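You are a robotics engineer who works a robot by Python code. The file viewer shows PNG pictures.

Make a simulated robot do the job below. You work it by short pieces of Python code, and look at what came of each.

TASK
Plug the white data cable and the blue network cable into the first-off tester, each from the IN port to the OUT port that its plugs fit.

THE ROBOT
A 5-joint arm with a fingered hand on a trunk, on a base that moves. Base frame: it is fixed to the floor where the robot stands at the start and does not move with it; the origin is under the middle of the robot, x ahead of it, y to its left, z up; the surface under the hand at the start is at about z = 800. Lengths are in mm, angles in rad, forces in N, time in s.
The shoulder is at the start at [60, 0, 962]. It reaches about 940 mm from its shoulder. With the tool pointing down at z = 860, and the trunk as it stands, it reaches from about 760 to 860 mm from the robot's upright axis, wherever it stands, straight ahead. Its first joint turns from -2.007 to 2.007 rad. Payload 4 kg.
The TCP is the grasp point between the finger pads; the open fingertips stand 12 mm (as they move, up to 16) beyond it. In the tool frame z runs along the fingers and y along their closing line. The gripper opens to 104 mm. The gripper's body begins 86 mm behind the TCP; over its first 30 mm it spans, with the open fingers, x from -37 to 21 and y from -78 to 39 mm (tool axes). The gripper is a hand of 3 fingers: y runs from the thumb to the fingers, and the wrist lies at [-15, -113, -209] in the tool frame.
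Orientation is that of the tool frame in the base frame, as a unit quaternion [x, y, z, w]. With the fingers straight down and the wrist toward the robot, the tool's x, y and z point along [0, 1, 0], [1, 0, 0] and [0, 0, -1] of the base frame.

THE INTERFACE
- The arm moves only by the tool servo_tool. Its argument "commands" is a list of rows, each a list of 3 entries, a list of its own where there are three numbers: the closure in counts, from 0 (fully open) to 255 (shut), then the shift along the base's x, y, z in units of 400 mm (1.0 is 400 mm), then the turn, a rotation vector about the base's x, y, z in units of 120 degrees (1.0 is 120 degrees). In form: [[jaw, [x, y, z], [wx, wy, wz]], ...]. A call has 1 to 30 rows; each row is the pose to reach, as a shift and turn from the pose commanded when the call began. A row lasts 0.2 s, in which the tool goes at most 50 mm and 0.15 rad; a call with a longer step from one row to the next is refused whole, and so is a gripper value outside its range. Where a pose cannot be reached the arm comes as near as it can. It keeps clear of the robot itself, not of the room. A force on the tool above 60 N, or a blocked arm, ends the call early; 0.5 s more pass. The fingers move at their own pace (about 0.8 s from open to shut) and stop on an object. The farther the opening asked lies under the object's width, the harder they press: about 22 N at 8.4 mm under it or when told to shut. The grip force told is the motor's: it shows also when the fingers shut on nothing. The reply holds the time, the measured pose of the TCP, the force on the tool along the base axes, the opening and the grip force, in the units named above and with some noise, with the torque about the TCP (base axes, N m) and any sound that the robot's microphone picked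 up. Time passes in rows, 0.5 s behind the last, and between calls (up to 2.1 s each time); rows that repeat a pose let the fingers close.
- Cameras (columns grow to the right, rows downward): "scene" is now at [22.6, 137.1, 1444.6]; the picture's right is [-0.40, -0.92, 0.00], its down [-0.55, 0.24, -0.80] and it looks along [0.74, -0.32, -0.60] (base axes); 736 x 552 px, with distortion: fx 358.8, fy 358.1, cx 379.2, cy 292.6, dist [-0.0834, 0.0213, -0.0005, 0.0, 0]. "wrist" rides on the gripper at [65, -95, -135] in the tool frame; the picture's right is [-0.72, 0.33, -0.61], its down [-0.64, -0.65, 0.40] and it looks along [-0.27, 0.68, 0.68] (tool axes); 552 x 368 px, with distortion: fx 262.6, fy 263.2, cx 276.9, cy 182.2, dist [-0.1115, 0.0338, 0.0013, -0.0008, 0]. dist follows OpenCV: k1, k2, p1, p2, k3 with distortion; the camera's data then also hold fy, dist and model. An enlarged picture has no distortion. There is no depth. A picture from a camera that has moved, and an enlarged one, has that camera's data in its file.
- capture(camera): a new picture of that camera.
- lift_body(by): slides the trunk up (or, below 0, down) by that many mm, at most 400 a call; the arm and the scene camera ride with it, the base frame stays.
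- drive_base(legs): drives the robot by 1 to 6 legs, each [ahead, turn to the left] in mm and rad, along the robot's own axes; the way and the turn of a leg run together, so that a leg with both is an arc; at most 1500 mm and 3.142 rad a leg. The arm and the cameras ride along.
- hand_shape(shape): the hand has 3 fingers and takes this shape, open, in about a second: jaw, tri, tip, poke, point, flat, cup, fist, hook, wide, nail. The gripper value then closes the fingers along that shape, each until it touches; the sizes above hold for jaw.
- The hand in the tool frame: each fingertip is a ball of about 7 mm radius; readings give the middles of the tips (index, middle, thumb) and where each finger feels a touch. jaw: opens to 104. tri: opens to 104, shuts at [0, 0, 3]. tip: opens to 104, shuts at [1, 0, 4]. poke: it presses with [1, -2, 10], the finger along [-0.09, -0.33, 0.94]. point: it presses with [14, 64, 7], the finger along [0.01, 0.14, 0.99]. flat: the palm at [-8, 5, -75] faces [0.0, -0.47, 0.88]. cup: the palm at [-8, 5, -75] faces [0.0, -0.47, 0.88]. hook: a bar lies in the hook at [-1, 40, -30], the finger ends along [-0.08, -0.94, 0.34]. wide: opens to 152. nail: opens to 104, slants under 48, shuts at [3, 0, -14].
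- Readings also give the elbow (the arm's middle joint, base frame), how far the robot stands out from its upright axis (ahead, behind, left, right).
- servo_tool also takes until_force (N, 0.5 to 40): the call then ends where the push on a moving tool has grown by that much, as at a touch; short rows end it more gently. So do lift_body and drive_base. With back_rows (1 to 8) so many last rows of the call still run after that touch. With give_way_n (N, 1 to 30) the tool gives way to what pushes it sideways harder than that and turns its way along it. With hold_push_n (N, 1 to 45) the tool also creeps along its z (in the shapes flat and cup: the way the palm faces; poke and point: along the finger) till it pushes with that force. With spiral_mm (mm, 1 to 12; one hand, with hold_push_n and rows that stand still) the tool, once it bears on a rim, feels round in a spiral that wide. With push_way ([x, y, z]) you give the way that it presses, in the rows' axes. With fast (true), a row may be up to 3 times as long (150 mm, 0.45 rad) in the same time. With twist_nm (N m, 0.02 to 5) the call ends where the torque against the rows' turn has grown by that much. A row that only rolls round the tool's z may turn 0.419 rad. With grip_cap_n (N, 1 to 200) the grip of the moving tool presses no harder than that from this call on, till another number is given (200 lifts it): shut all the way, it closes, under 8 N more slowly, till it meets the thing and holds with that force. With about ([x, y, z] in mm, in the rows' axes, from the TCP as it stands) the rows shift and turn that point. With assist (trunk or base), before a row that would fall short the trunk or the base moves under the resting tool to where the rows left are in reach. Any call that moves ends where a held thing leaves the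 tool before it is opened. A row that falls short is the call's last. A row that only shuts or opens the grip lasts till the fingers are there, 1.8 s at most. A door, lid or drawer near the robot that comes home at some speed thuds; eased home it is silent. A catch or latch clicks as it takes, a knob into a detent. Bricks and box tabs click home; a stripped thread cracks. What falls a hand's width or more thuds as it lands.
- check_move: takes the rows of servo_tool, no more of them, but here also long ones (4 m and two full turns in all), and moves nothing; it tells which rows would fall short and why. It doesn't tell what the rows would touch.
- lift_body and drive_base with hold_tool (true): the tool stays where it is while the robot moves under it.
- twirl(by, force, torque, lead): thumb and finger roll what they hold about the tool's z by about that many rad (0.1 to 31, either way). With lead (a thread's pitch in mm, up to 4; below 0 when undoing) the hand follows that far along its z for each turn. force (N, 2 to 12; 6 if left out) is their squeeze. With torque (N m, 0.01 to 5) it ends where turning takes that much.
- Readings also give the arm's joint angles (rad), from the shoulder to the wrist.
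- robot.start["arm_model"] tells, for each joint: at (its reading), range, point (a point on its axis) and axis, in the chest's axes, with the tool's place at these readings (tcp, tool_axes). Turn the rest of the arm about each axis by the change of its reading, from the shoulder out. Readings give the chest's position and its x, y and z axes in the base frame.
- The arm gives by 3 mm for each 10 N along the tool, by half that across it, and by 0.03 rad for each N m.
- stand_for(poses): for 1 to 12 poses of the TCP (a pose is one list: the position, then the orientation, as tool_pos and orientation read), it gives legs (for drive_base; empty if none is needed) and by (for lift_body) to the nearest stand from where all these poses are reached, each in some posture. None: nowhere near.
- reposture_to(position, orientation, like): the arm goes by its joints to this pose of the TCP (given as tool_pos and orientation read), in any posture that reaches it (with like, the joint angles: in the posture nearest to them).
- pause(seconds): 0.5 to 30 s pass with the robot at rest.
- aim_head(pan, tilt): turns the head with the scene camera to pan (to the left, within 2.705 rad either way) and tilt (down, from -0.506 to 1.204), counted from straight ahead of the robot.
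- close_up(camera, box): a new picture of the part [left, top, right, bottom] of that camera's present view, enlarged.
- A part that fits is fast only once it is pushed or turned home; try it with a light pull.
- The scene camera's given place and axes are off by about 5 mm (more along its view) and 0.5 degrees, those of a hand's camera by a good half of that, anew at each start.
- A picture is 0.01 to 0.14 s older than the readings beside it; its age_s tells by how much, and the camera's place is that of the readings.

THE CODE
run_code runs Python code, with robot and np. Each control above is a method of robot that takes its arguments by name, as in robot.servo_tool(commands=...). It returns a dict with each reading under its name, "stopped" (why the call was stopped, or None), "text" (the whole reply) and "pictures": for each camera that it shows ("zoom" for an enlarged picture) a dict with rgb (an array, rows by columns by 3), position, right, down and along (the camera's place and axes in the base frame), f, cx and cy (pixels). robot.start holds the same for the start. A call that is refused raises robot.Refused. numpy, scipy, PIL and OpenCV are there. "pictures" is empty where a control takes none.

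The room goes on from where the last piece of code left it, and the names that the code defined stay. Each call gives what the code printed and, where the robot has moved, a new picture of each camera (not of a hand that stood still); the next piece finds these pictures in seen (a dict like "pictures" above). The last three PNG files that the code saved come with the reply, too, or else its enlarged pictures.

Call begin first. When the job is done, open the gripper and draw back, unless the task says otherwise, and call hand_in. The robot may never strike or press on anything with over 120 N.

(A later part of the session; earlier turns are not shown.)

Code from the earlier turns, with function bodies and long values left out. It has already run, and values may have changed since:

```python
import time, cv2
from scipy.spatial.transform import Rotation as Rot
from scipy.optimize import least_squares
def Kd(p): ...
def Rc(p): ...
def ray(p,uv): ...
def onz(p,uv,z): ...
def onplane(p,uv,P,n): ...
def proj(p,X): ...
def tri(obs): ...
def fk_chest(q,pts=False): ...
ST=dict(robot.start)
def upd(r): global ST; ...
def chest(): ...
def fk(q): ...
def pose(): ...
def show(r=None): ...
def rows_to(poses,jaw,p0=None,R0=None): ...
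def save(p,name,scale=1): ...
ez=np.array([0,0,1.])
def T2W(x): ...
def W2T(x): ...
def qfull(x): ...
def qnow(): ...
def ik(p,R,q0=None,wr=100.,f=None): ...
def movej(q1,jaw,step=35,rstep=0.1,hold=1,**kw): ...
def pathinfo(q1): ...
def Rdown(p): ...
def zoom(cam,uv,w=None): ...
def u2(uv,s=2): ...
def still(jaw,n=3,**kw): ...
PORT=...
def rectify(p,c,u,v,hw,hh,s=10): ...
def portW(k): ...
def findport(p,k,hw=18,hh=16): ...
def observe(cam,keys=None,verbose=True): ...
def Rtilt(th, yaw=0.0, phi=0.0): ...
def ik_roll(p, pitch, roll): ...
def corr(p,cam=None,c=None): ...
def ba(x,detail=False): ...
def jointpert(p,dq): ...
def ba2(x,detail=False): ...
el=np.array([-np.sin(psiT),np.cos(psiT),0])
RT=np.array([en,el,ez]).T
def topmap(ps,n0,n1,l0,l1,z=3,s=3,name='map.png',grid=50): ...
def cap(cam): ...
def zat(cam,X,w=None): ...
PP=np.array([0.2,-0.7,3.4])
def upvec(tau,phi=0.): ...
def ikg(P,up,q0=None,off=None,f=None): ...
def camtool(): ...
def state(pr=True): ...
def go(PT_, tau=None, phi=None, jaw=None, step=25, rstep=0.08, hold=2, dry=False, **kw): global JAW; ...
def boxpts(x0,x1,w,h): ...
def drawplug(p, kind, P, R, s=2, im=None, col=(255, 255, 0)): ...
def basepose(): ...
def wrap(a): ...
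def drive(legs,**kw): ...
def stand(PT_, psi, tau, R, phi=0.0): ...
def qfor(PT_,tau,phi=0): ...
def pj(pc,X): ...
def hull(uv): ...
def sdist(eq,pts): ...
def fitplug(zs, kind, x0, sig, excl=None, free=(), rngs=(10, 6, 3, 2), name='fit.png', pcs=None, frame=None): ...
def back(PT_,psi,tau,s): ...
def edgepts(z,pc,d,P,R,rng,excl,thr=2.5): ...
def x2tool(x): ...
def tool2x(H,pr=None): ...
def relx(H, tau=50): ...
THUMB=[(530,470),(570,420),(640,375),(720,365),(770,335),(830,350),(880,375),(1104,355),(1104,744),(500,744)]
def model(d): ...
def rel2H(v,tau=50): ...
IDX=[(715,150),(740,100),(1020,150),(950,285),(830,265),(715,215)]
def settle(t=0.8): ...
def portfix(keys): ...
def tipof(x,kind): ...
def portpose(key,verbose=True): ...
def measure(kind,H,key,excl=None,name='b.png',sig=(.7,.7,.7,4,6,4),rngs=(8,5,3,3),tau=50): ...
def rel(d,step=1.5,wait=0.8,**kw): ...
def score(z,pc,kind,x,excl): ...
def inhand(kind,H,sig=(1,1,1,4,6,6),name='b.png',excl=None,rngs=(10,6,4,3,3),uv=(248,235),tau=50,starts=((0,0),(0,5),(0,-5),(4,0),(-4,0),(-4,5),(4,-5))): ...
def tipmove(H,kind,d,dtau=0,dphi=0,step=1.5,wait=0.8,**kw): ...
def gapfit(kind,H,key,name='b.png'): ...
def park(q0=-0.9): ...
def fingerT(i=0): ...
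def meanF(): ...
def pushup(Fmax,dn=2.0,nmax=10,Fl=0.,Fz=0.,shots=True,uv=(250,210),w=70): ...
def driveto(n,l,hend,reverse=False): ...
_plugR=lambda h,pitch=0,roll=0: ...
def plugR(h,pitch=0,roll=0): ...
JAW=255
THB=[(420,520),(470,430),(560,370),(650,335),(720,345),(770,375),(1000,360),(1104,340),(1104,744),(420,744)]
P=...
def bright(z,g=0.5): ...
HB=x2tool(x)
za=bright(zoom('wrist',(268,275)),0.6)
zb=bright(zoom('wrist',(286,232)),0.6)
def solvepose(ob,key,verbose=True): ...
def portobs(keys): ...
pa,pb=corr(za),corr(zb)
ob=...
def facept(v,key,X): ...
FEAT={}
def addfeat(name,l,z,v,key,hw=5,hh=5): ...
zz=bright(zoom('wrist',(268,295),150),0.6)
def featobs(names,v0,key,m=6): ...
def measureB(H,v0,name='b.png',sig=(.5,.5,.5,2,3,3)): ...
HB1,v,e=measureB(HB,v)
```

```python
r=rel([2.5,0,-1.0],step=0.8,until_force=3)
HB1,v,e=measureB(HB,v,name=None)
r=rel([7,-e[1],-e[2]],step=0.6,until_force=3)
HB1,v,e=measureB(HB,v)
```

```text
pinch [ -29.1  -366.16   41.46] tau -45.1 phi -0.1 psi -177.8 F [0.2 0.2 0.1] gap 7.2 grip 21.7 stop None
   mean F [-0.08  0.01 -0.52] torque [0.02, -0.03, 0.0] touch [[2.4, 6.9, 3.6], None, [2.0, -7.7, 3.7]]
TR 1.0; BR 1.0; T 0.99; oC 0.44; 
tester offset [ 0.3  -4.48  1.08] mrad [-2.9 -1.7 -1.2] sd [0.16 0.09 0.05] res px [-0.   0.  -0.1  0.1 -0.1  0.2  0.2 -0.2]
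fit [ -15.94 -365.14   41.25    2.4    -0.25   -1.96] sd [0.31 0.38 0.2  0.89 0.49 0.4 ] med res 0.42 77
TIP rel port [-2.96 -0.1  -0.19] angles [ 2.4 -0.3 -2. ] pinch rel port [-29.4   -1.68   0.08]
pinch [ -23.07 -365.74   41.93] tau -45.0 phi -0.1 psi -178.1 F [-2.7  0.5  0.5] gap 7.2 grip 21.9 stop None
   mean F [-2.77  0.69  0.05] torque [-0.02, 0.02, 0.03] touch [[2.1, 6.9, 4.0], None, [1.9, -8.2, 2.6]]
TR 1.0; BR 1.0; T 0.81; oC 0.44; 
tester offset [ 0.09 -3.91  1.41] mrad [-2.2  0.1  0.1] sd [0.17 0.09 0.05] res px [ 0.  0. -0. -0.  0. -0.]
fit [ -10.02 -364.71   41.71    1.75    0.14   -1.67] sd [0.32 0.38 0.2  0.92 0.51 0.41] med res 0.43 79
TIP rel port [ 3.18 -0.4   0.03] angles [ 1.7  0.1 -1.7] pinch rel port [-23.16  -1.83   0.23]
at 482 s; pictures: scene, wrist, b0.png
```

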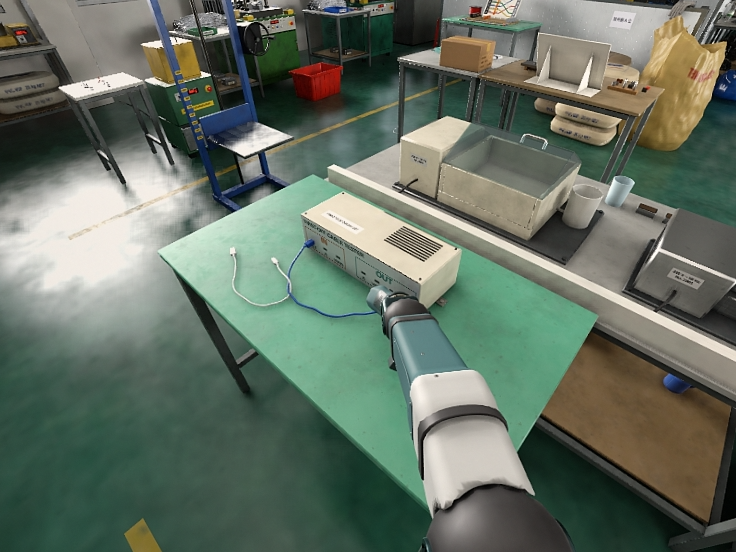

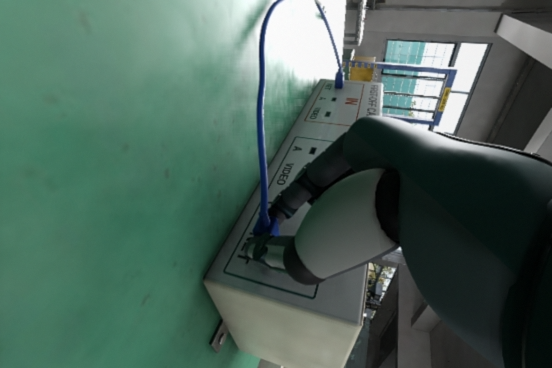

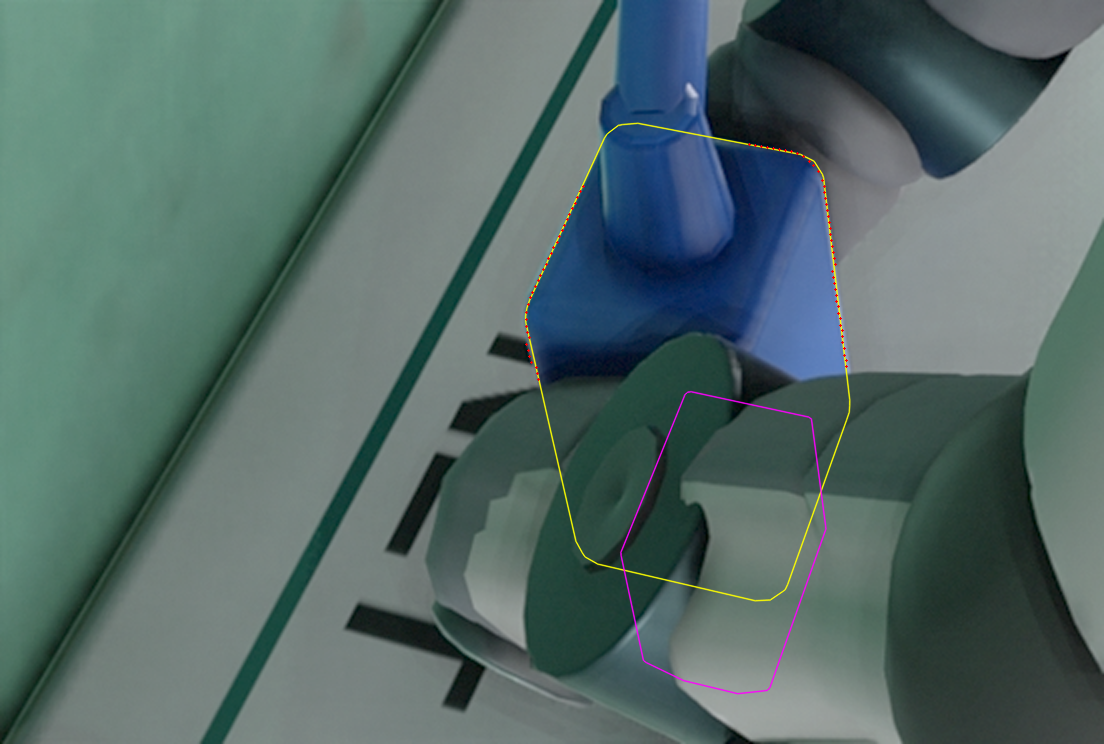

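```python
def pushstep(dn=2.0,ff=0.,Fl=0.,Fz=0.,k=0.4):
    F=meanF();d=[dn,np.clip(k*(F[1]-Fl)+ff*dn,-2,2),np.clip(0.3*(F[2]-Fz),-1,1)]
    r=rel(d,step=0.7,until_force=12);return r
for i in range(6):
    r=pushstep(2.0)
    HB1,v,e=measureB(HB,v,name='b.png',sig=(2,.5,.5,2,3,3))
    if 'heard' in r or meanF()[0]<-16: break
```

```text
pinch [ -22.47 -365.88   41.19] tau -44.9 phi -0.1 psi -178.2 F [-7.1  0.4  0.1] gap 7.8 grip 21.3 stop None
   mean F [-7.2   0.62  0.01] torque [0.04, -0.02, -0.02] touch [[1.5, 7.2, 4.0], None, [1.4, -8.5, 2.9]]
TR 1.0; BR 1.0; T 0.79; oC 0.44; 
tester offset [ 0.12 -4.23  1.13] mrad [-0.8  0.5 -0. ] sd [0.17 0.09 0.05] res px [ 0.  0. -0. -0.  0.  0.]
fit [ -10.02 -364.76   41.09    1.24    1.14   -1.5 ] sd [0.37 0.4  0.21 0.88 0.5  0.43] med res 0.45 83
TIP rel port [ 3.16 -0.23 -0.08] angles [ 1.2  1.1 -1.5] pinch rel port [-22.59  -1.65  -0.25]
pinch [ -21.2  -364.33   42.27] tau -45.0 phi -0.3 psi -178.2 F [-10.6   0.7   0. ] gap 7.7 grip 22.3 stop None
   mean F [-11.36   1.05  -0.23] torque [0.09, 0.03, -0.04] touch [[2.9, 7.5, 3.9], None, [1.8, -8.1, 3.3]]
TR 1.0; BR 1.0; T 0.87; oC 0.42; 
tester offset [ 0.84 -3.05  1.76] mrad [-1.6 -0.9 -0.1] sd [0.17 0.09 0.05] res px [-0. -0. -0.  0.  0. -0.]
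fit [  -9.24 -363.3    41.9     0.2     0.44   -1.26] sd [0.37 0.41 0.21 0.87 0.48 0.43] med res 0.43 85
TIP rel port [ 3.21 -0.2  -0.06] angles [ 0.2  0.4 -1.3] pinch rel port [-22.04  -1.28   0.21]
pinch [ -20.56 -363.31   41.81] tau -45.0 phi 0.0 psi -178.3 F [-14.3   3.   -0.6] gap 7.9 grip 22.1 stop None
   mean F [-13.35   2.88  -0.43] torque [-0.01, 0.05, -0.03] touch [[0.9, 7.8, 3.9], None, [2.4, -7.2, 2.8]]
TR 1.0; BR 1.0; T 0.98; oC 0.36; 
tester offset [ 0.55 -3.59  1.39] mrad [-1.3 -1.6 -0.2] sd [0.15 0.08 0.05] res px [-0.  -0.  -0.   0.  -0.1  0.   0.1 -0.1]
fit [  -8.57 -362.04   41.38   -3.59    0.45    2.31] sd [0.36 0.41 0.2  0.84 0.43 0.46] med res 0.36 87
TIP rel port [ 4.15  0.72 -0.2 ] angles [-3.6  0.4  2.3] pinch rel port [-21.12   0.29   0.13]
pinch [ -17.37 -362.18   42.14] tau -45.0 phi -0.1 psi -178.4 F [-14.3   2.6  -1.3] gap 9.1 grip 22.5 stop None
   mean F [-14.53   2.04  -1.38] torque [-0.03, 0.03, 0.01] touch [[3.0, 8.9, 3.9], None, [5.1, -6.2, 3.1]]
TR 0.99; BR 1.0; T 0.99; oC 0.31; 
tester offset [ 1.87 -3.18  1.85] mrad [-2.2  0.2 -0. ] sd [0.15 0.08 0.05] res px [ 0.  -0.  -0.  -0.  -0.1 -0.   0.1  0. ]
fit [  -6.26 -361.32   41.56    0.5     0.06   -3.06] sd [0.73 0.43 0.23 1.32 0.66 0.75] med res 0.47 41
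TIP rel port [ 5.17  1.98 -0.57] angles [ 0.5  0.1 -3.1] pinch rel port [-19.24   1.01  -0.  ]
pinch [ -16.8  -361.87   40.56] tau -44.9 phi -0.0 psi -178.4 F [-14.6   4.   -2.5] gap 9.5 grip 21.9 stop None
   mean F [-15.42   3.01  -1.6 ] torque [0.03, 0.01, -0.02] touch [[2.4, 9.0, 4.4], None, [6.0, -6.3, 2.6]]
TR 0.99; BR 1.0; T 0.99; oC 0.43; 
tester offset [ 0.64 -4.09  1.67] mrad [-0.7  0.7  0.1] sd [0.14 0.08 0.05] res px [ 0.  -0.   0.  -0.   0.1 -0.  -0.1  0.1]
fit [  -4.68 -360.99   40.09    0.79    0.47   -3.4 ] sd [0.76 0.43 0.24 1.6  0.81 0.68] med res 0.95 40
TIP rel port [ 7.98  3.28 -1.77] angles [ 0.8  0.5 -3.4] pinch rel port [-17.43   2.22  -1.41]
pinch [ -14.25 -360.71   38.63] tau -44.9 phi -0.2 psi -178.5 F [-16.1   2.   -4.7] gap 8.6 grip 22.5 stop None
   mean F [-16.3    2.37  -4.14] torque [0.05, 0.03, 0.01] touch [[1.7, 8.6, 4.3], None, [6.4, -6.4, 2.2]]
TR 0.99; BR 1.0; T 0.99; oC 0.4; 
tester offset [ 1.88 -4.23  0.85] mrad [-2.1 -1.2 -1.5] sd [0.15 0.08 0.05] res px [-0.   0.  -0.1  0.1 -0.2  0.3  0.4 -0.5]
fit [  -2.48 -359.67   38.43    0.59    1.86   -2.92] sd [0.75 0.43 0.25 1.57 0.86 0.69] med res 0.44 40
TIP rel port [ 8.93  4.7  -2.29] angles [ 0.6  1.9 -2.9] pinch rel port [-16.12   3.52  -2.52]
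at 496 s; pictures: scene, wrist, b0.png
```

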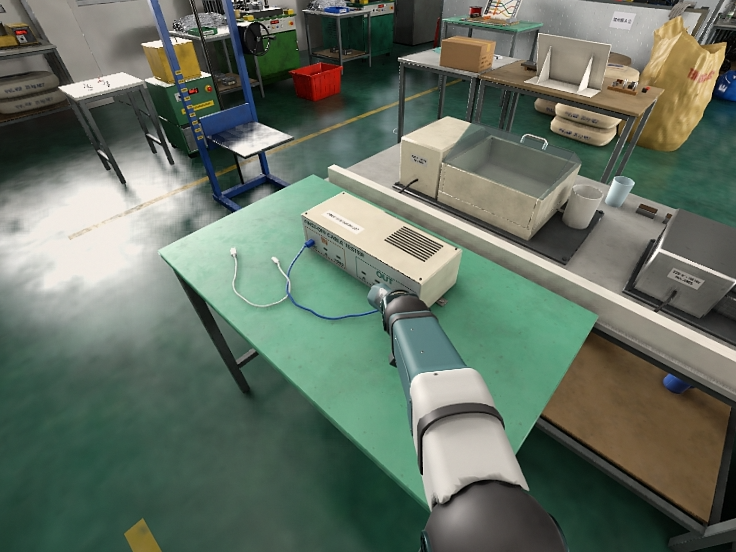

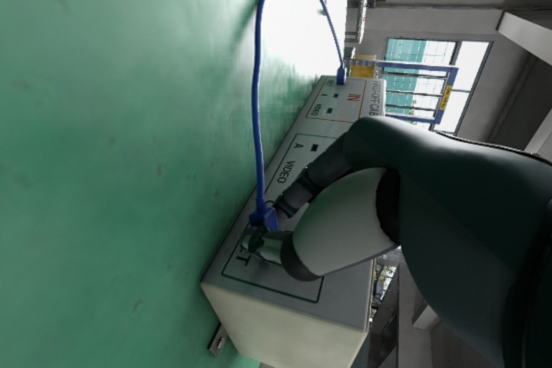

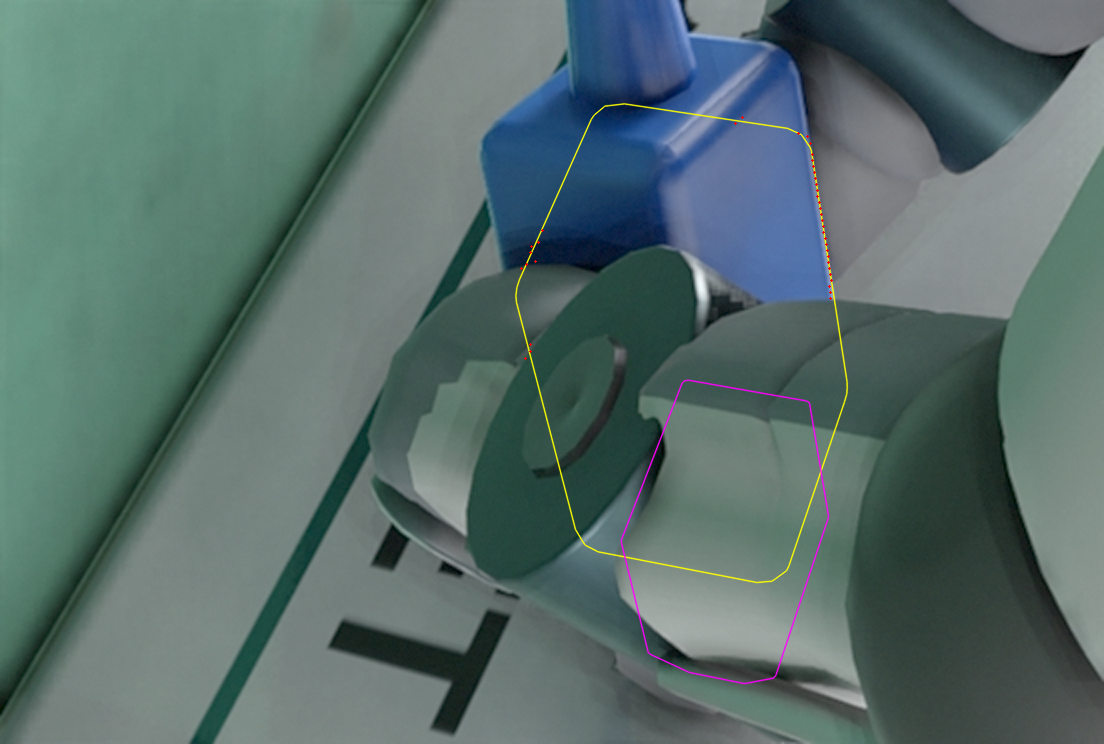

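```python
r=rel([-12,-3,2],step=1.5)
z=bright(zoom('wrist',(255,230),110),0.6);save(z,'a.png',2);print(ST['fingertips'])
r=rel([-15,0,0],step=2)
z=bright(zoom('wrist',(255,235)),0.6);save(z,'b.png',2);print(ST['fingertips'])
```

```text
pinch [ -21.46 -365.85   41.96] tau -44.9 phi 0.1 psi -178.3 F [-0.3 -0.1 -0.3] gap 8.2 grip 22.1 stop None
   mean F [-1.3   0.31 -0.25] torque [0.04, 0.02, 0.0] touch [[-0.1, 7.1, 3.6], None, [1.6, -7.1, 2.9]]
[[0.7, 11.1, 4.1], [-7.0, -2.7, -58.8], [0.8, -11.5, 2.4]]
pinch [ -36.23 -364.46   42.37] tau -44.8 phi 0.2 psi -177.6 F [-0.3  0.2 -0.9] gap 8.1 grip 21.7 stop None
   mean F [-0.16  0.05 -0.23] torque [0.01, 0.01, 0.01] touch [[2.4, 7.6, 3.8], None, [4.9, -7.0, 3.5]]
[[0.7, 11.1, 4.1], [-7.0, -2.7, -58.8], [5.9, -12.2, 2.1]]
at 502 s; pictures: scene, wrist, a.png, b.png
```

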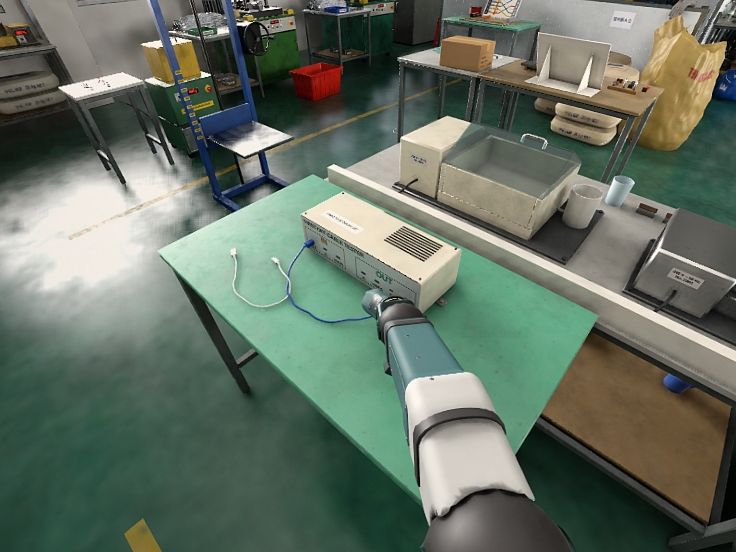

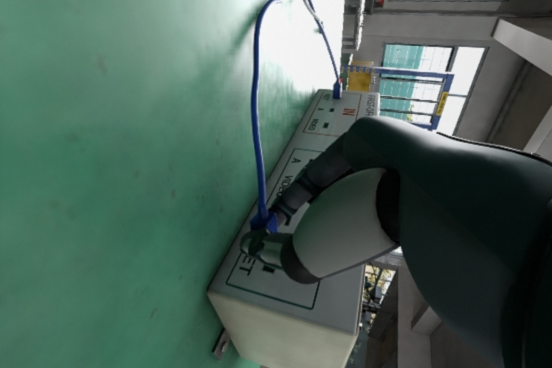

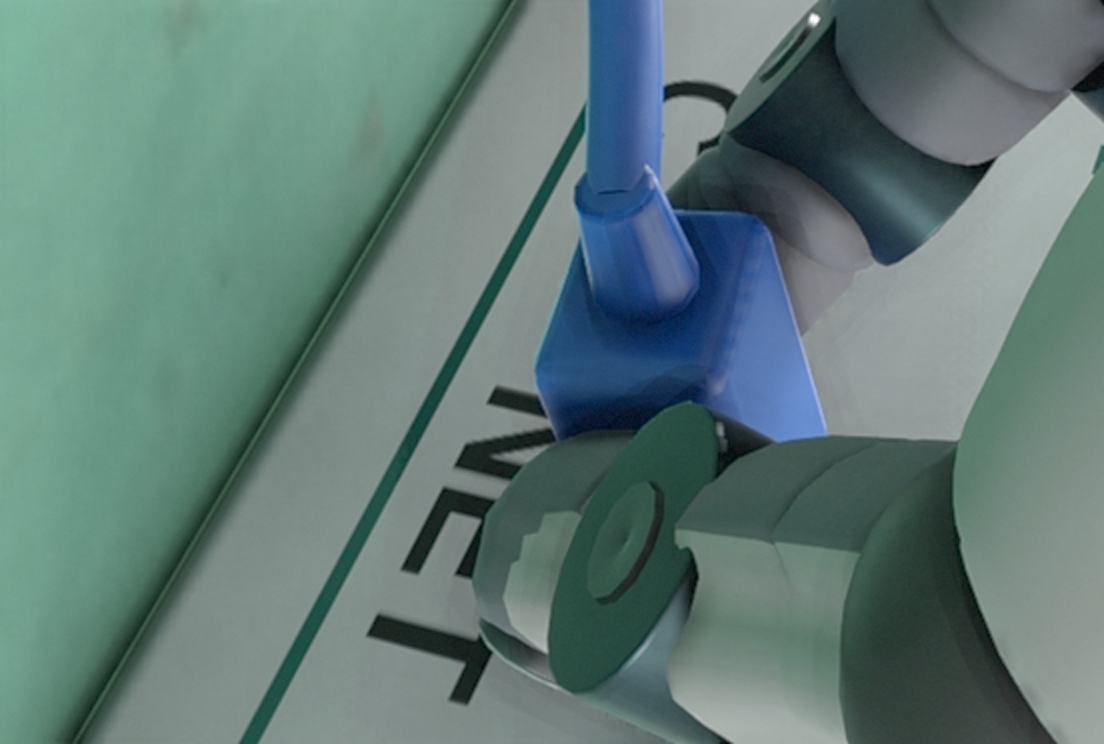

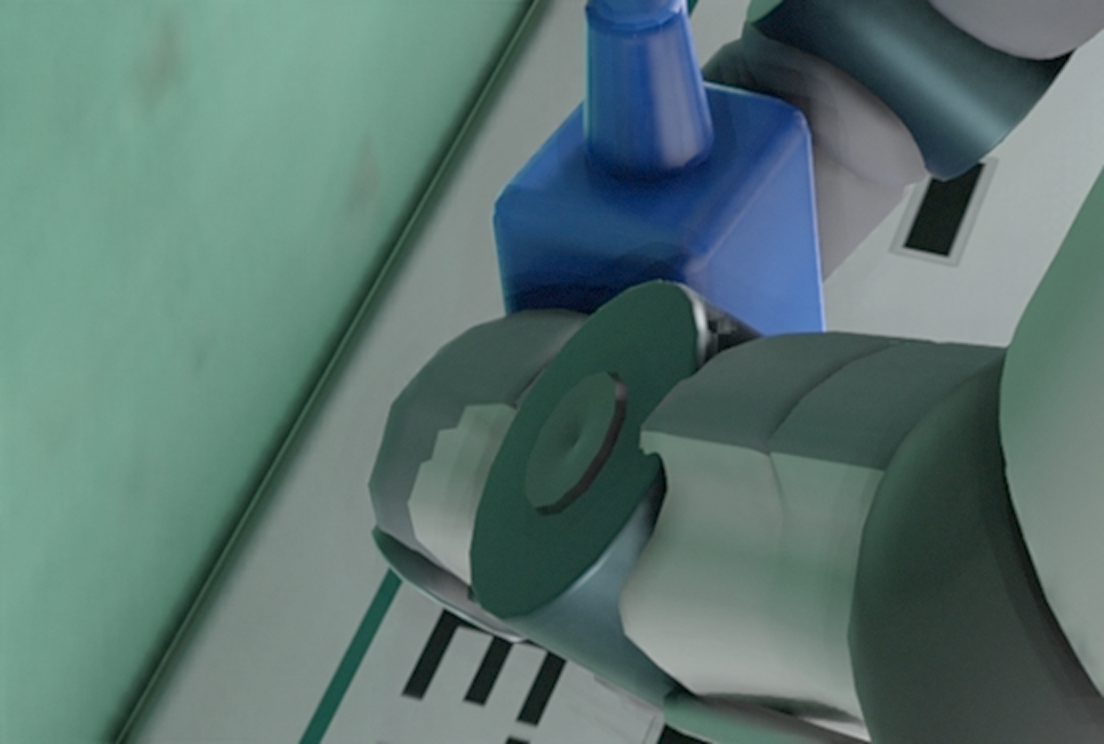

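```python
r=still(255,5,grip_cap_n=8);state()
r=go([-70,-330,40],-45,0,step=8);r=go([-60,-215,25],-46,0,step=10);settle();state()
r=go([-60,-215,6],-46,0,step=1,until_force=2.5);settle();state();print(ST.get('touch'))
r=still(255,4,grip_cap_n=2);JAW=190;r=still(JAW,6);state()
z=bright(zoom('wrist',(255,235),120),0.6);save(z,'b.png',2)
P,_,_,psi=state(False)
r=go(P+[-15,-3,40],-44,0,step=6);r=go([-150,-420,170],-30,0,step=20);settle()
zz=zat('scene',T2W([-130,-50,0]),260);im=topmap([zz],-330,20,-330,260,s=1.9)
```

```text
pinch [ -36.23 -364.46   42.36] tau -44.8 phi 0.2 psi -177.6 F [-0.   0.1  0.2] gap 8.6 grip 8.5 stop None
Traceback (most recent call last):
  File "code84", line 3, in <module>
    r=go([-70,-330,40],-45,0,step=8);r=go([-60,-215,25],-46,0,step=10);settle();state()
                                       ~~^^^^^^^^^^^^^^^^^^^^^^^^^^^^^
  File "code19", line 37, in go
    if e>0.5: raise RuntimeError('unreachable %s %s %s'%(s,e,q))
              ^^^^^^^^^^^^^^^^^^^^^^^^^^^^^^^^^^^^^^^^^^^^^^^^^^
RuntimeError: unreachable 0.9166666666666666 4.692664594207906 [-1.857  1.434  0.     0.215  0.     0.495 -1.045]
at 506 s; pictures: scene, wrist
```

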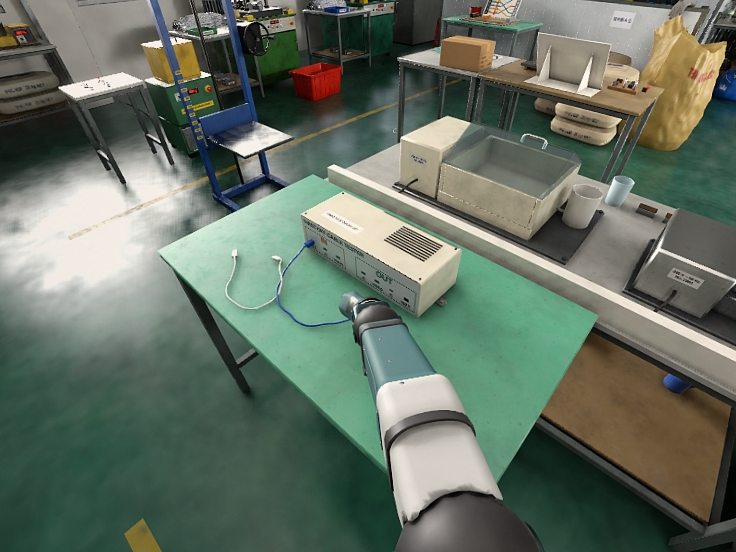

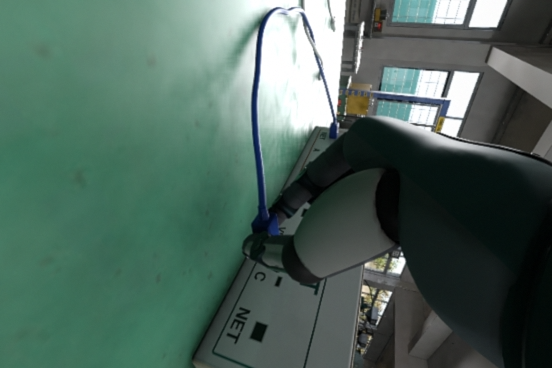

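```python
r=go([-72,-252,25],-46,0,step=10);settle();state();print(qnow())
r=go([-72,-252,6],-46,0,step=1,until_force=2.5);settle();state();print(ST.get('touch'))
r=still(255,4,grip_cap_n=2);JAW=190;r=still(JAW,6);state()
z=bright(zoom('wrist',(255,235),120),0.6);save(z,'b.png',2)
P,_,_,psi=state(False)
r=go(P+[-15,-3,40],-44,0,step=6);r=go([-300,-400,170],-30,0,step=20);settle()
zz=zat('scene',T2W([-130,-50,0]),260);im=topmap([zz],-330,20,-330,260,s=1.9)
```

```text
pinch [ -71.64 -250.74   25.18] tau -46.4 phi 0.2 psi -170.0 F [-0.4  0.8 -0.4] gap 8.6 grip 7.7 stop None
[-1.85   1.159  0.     0.747  0.     0.244 -1.047]
STOP stopped in row 17: the force on the tool changed by as much as was asked; the commanded pose now lies on the row's line, as far along as the tool got
pinch [ -70.76 -252.08   11.91] tau -45.9 phi -0.1 psi -170.1 F [0.1 0.4 1.1] gap 9.9 grip 8.0 stop None
[[1.0, 8.5, 4.2], None, [3.2, -8.0, 4.5]]
pinch [ -70.8  -251.99   11.63] tau -45.9 phi -0.1 psi -170.1 F [-0.3  0.5 -0.9] gap 29.2 grip 0.0 stop None
Traceback (most recent call last):
  File "code85", line 7, in <module>
    r=go(P+[-15,-3,40],-44,0,step=6);r=go([-300,-400,170],-30,0,step=20);settle()
                                       ~~^^^^^^^^^^^^^^^^^^^^^^^^^^^^^^^
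  File "code19", line 37, in go
    if e>0.5: raise RuntimeError('unreachable %s %s %s'%(s,e,q))
              ^^^^^^^^^^^^^^^^^^^^^^^^^^^^^^^^^^^^^^^^^^^^^^^^^^
RuntimeError: unreachable 0.6 3.30608318034391 [-1.935  0.554  0.     1.49   0.     0.233 -0.867]
at 520 s; pictures: scene, wrist, b.png
```

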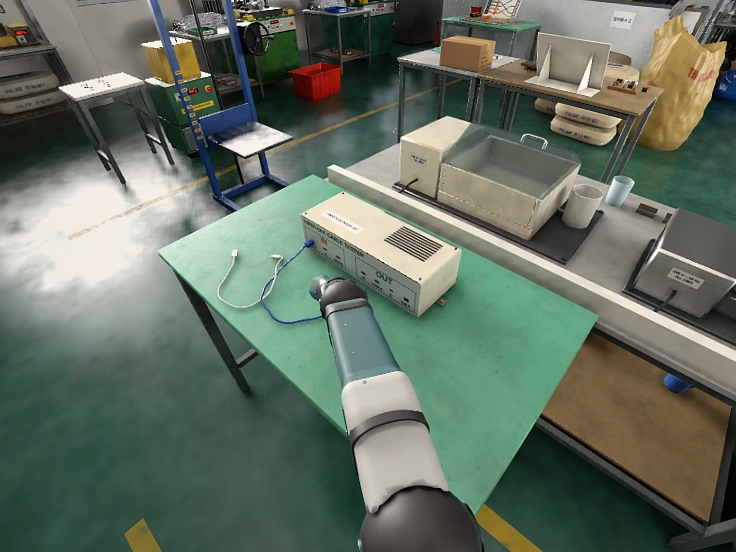

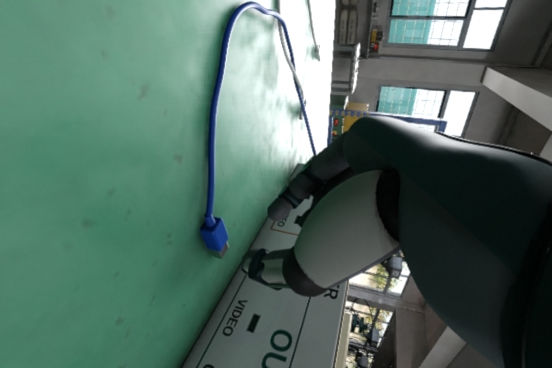

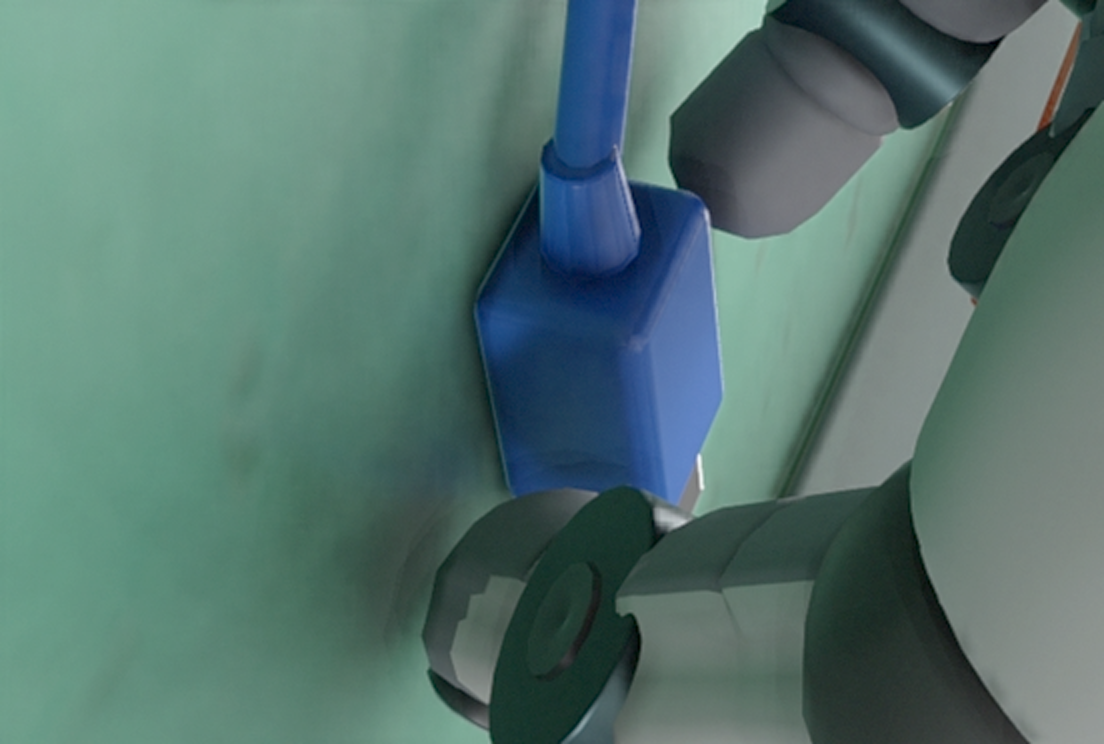

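```python
zB=bright(zat('wrist',T2W([-68,-252,6])),0.6)
r=go([-120,-330,200],-20,0,step=20);r=go([-170,-480,260],20,0,step=25);park(-0.9)
zz=zat('scene',T2W([-130,-50,0]),260);im=topmap([zz],-330,20,-330,260,s=1.9)
XB=fitplug([zB],'N',[-58,-252,6.5,0,0,0],[4,4,1,15,1,1],rngs=(24,14,8,5,3),name='a.png')
```

```text
fit [ -57.37 -250.43    6.87    7.33    0.57   -0.37] sd [0.25 0.19 0.16 0.16 0.14 0.36] med res 0.75 222
at 530 s; pictures: scene, wrist, map.png, a0.png
```

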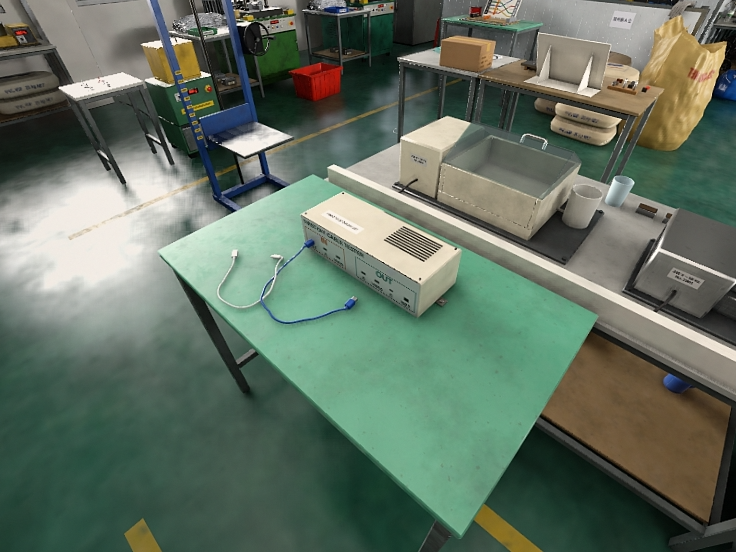

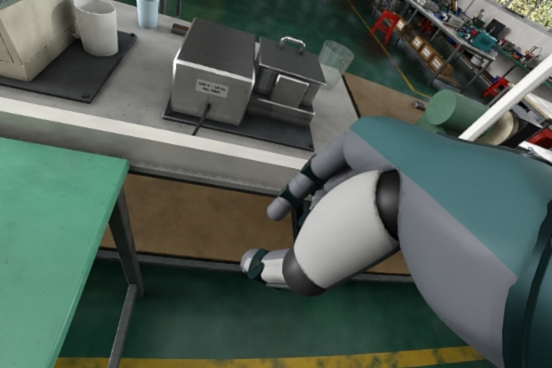

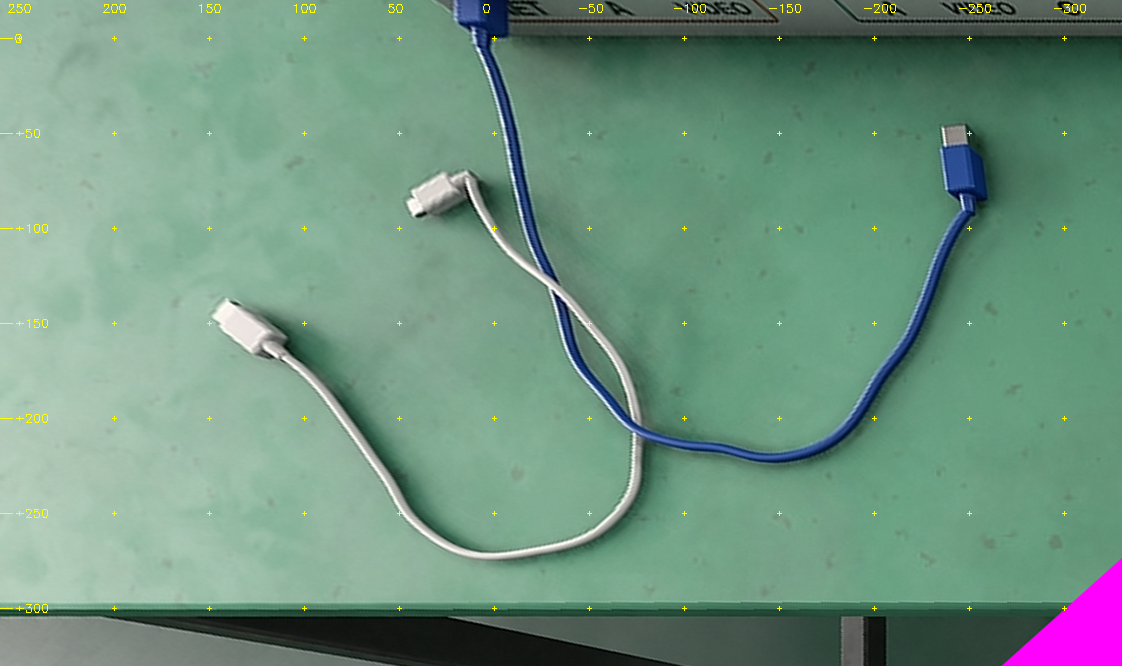

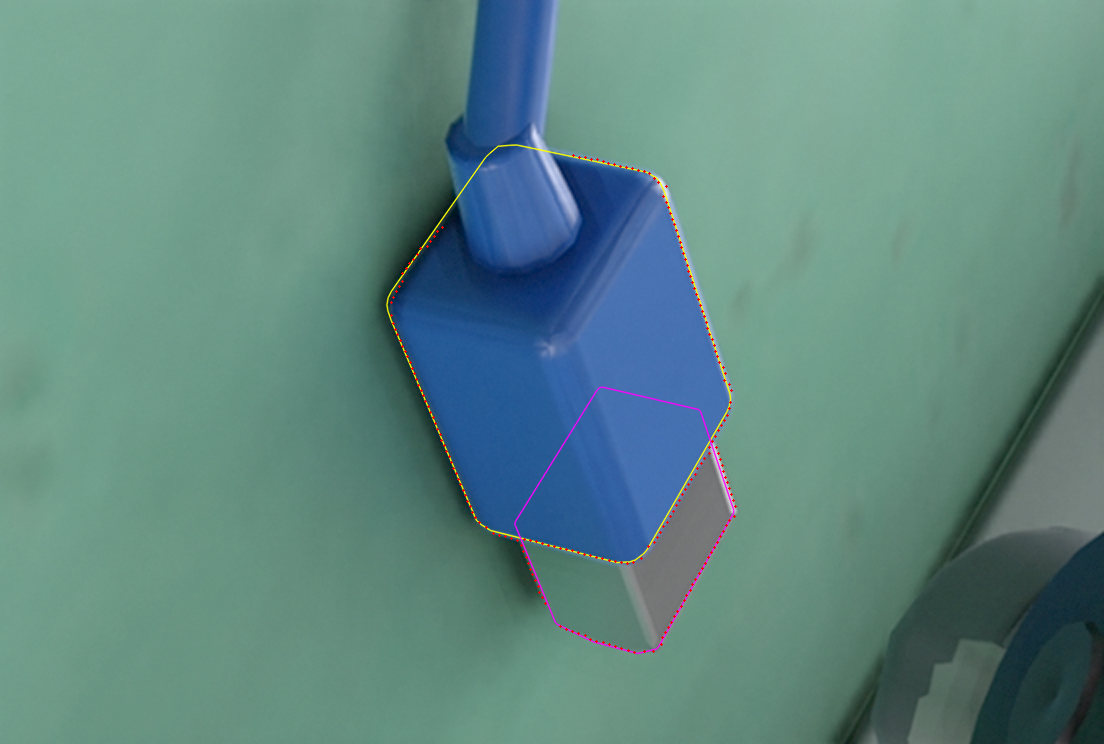

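```python
G=XB[:3]-13.5*plugR(*XB[3:6])[:,0]
sh,a,q,e=stand([G[0],G[1],9],7.3,50,820);hend=-110;c=sh-60*np.array([np.cos(np.radians(hend)),np.sin(np.radians(hend))]);print(sh,a,c)
r=drive([[-442,-19]])
driveto(c[0],c[1],hend,reverse=True);state()
r=upd(robot.aim_head(pan=1.2,tilt=0.8))
q1=qfor([-150,-270,170],50);pathinfo(q1)
```

```text
[-747.465  210.947] -34.385387118375206 [-726.944  267.328]
base (array([-835.282, -521.182]), np.float64(-68.60042354141046)) [-262.6, -516.7, -1.63] [-264.4, -512.2, 962.0] None
base (array([-835.554, -521.308]), np.float64(-97.56155555929543)) [-264.5, -509.8, -2.137] [-264.7, -512.2, 962.0] None
base (array([-729.405,  270.427]), np.float64(-97.73951613346425)) [160.3, 161.0, -2.139] [162.8, 162.6, 961.9] None
base (array([-729.378,  269.889]), np.float64(-110.07039218347742)) [166.8, 161.0, -2.353] [162.6, 162.1, 961.9] None
pinch [-400.94 -291.2   259.91] tau 20.1 phi 0.1 psi 7.1 F [-0.6  0.1  0.2] gap 29.2 grip 0.1 stop None
[-402.836 -293.36   261.818] cam [-399.944 -196.87   410.671]
[-351.336 -301.009  244.904] cam [-360.661 -203.056  392.532]
[-299.751 -302.568  227.429] cam [-322.237 -204.201  373.355]
[-248.905 -297.993  209.437] cam [-285.345 -200.391  353.041]
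[-199.619 -287.351  190.962] cam [-250.621 -191.815  331.489]
[-152.698 -270.825  172.032] cam [-218.649 -178.76   308.601]
at 541 s; pictures: scene, wrist
```

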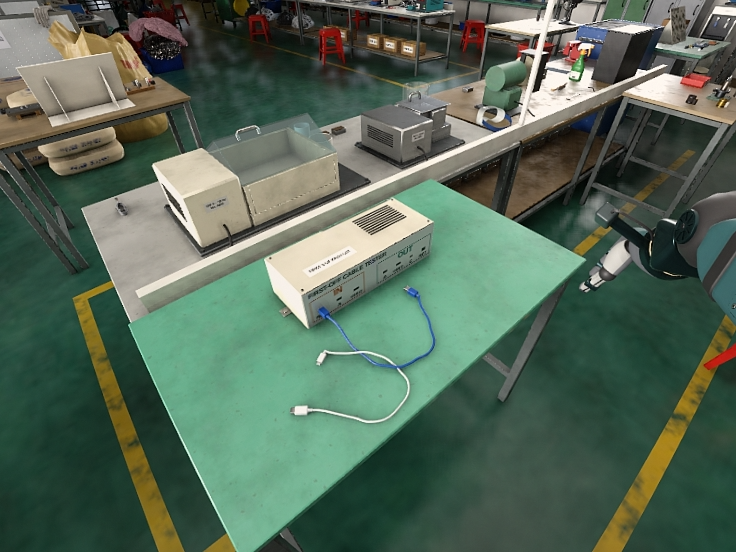

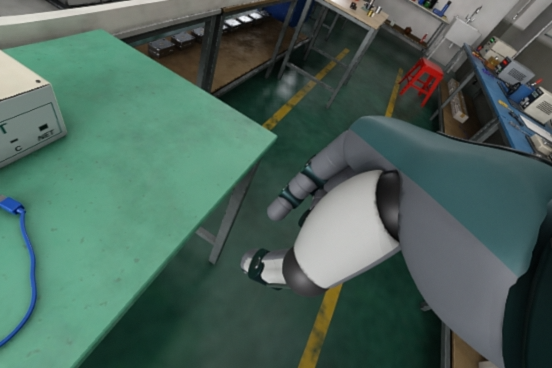

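```python
JAW=170;r=movej(q1,JAW)
r=go(back([G[0],G[1],9.5],7,50,45),50,0,step=20);settle();state()
z=zat('wrist',T2W(XB[:3]-[5,0,0]))
XB=fitplug([z],'N',np.r_[XB[:2],6.5,XB[3],0,0],[4,4,.1,8,.5,.5],rngs=(30,20,10,6,3,3),name='a.png')
G=XB[:3]-14*plugR(*XB[3:6])[:,0];print(G)
```

```text
pinch [-105.44 -256.98   37.87] tau 50.0 phi -0.0 psi 5.5 F [ 0.7 -0.   0.2] gap 34.8 grip 0.0 stop None
fit [ -60.38 -250.04    6.43    6.92   -0.99   -0.4 ] sd [0.08 0.05 0.09 0.14 0.24 0.33] med res 0.41 229
[ -74.278 -251.729    6.67 ]
at 546 s; pictures: scene, wrist, a0.png
```

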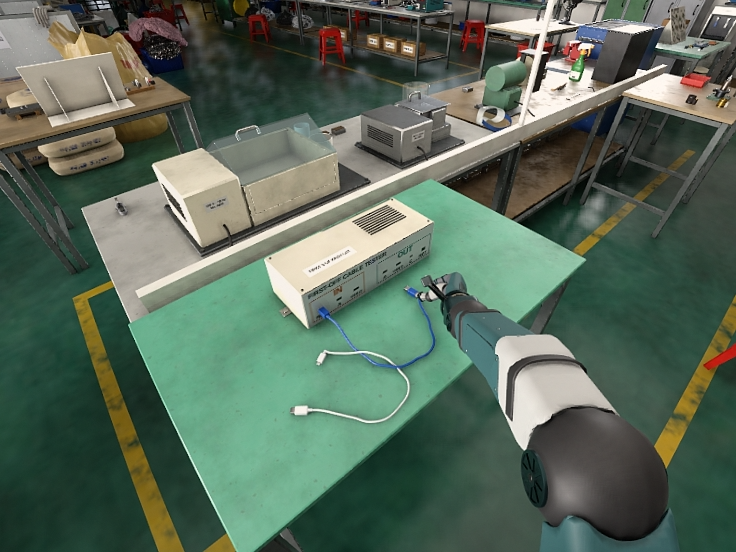

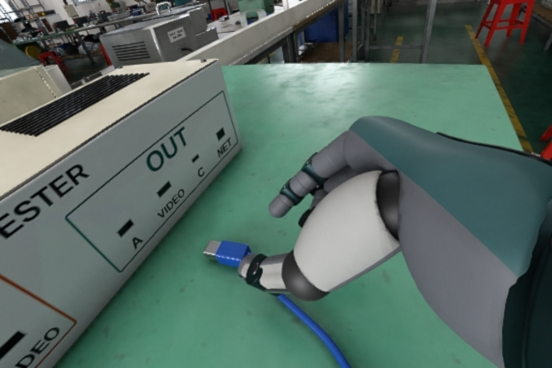

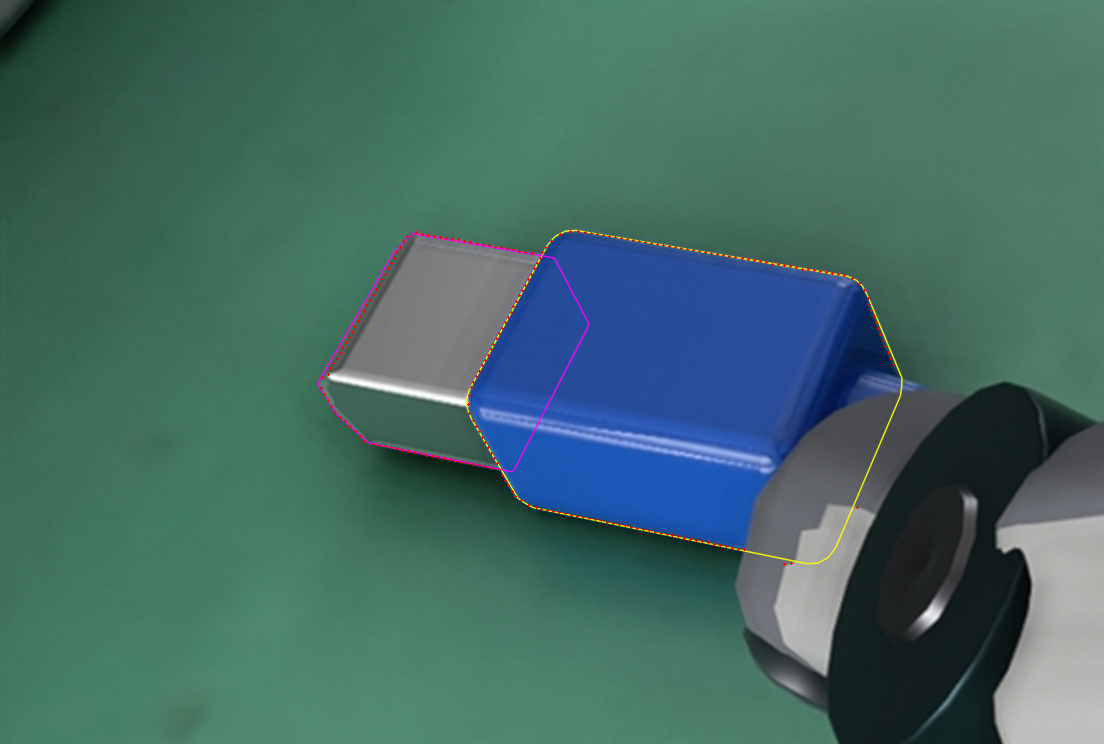

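```python
r=go([G[0],G[1],20],50,0,step=5,jaw=182);settle();r=go([G[0],G[1],14],50,0,step=2);settle();state()
z=zoom('wrist',(248,235));XB=fitplug([z],'N',XB,[3,3,.7,3,1,1],rngs=(20,10,6,3,3),name=None);G=XB[:3]-14*plugR(*XB[3:6])[:,0];print(G)
r=go([G[0],G[1],6],50,0,step=0.8,until_force=2);settle();state()
JAW=255;r=still(255,8,grip_cap_n=4);r=still(255,6,grip_cap_n=200);state();print(r.get('touch'))
HB,x,z=inhand('N',x2tool(XB),sig=(1,1,1,3,2,2),excl=[THUMB,IDX],rngs=(10,6,3,3),name='a.png',starts=((0,0),(-3,0),(3,0)))
P,_,_,_=state(False);r=go(P+[5,-10,33],step=6);settle();state()
HB,x,z=inhand('N',HB,sig=(1,1,1,3,5,3),excl=[THUMB,IDX],rngs=(10,6,3,3),name='b.png',starts=((0,0),(0,5),(-3,3)))
```

```text
pinch [ -74.84 -254.02   16.65] tau 50.0 phi 0.1 psi 7.0 F [-0.1  0.2 -0.2] gap 31.3 grip 0.1 stop None
fit [ -60.69 -250.41    7.59    6.69   -1.27   -0.27] sd [0.13 0.11 0.2  0.17 0.23 0.5 ] med res 0.43 232
[ -74.595 -252.045    7.896]
STOP stopped in row 11: the force on the tool changed by as much as was asked; the commanded pose now lies on the row's line, as far along as the tool got
pinch [ -74.07 -251.18   10.49] tau 50.1 phi -0.1 psi 7.1 F [ 0.1 -2.1  2.7] gap 28.7 grip 0.1 stop None
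pinch [ -73.79 -251.06   10.07] tau 50.1 phi 0.0 psi 7.1 F [-0.3  0.3  1.1] gap 8.3 grip 9.9 stop None
[[0.6, 7.1, 3.9], None, [1.2, -7.9, 4.0]]
fit [ -60.1  -248.7     7.79    7.23   -1.37   -0.4 ] sd [0.11 0.1  0.15 0.2  0.24 0.43] med res 0.45 178
in hand [13.89  0.63 -2.31  0.13 -1.38 -0.37] scores [129, 127, 123]
pinch [ -68.59 -262.6    42.51] tau 49.9 phi 0.1 psi 6.8 F [-0.4  0.2 -0.1] gap 8.3 grip 9.9 stop None
fit [ -54.73 -260.53   39.85    7.06   -1.38   -0.48] sd [0.11 0.1  0.16 0.18 0.17 0.44] med res 0.42 179
in hand [13.99  0.45 -2.61  0.23 -1.33 -0.44] scores [150, 150, 101]
at 561 s; pictures: scene, wrist, a0.png, b0.png
```

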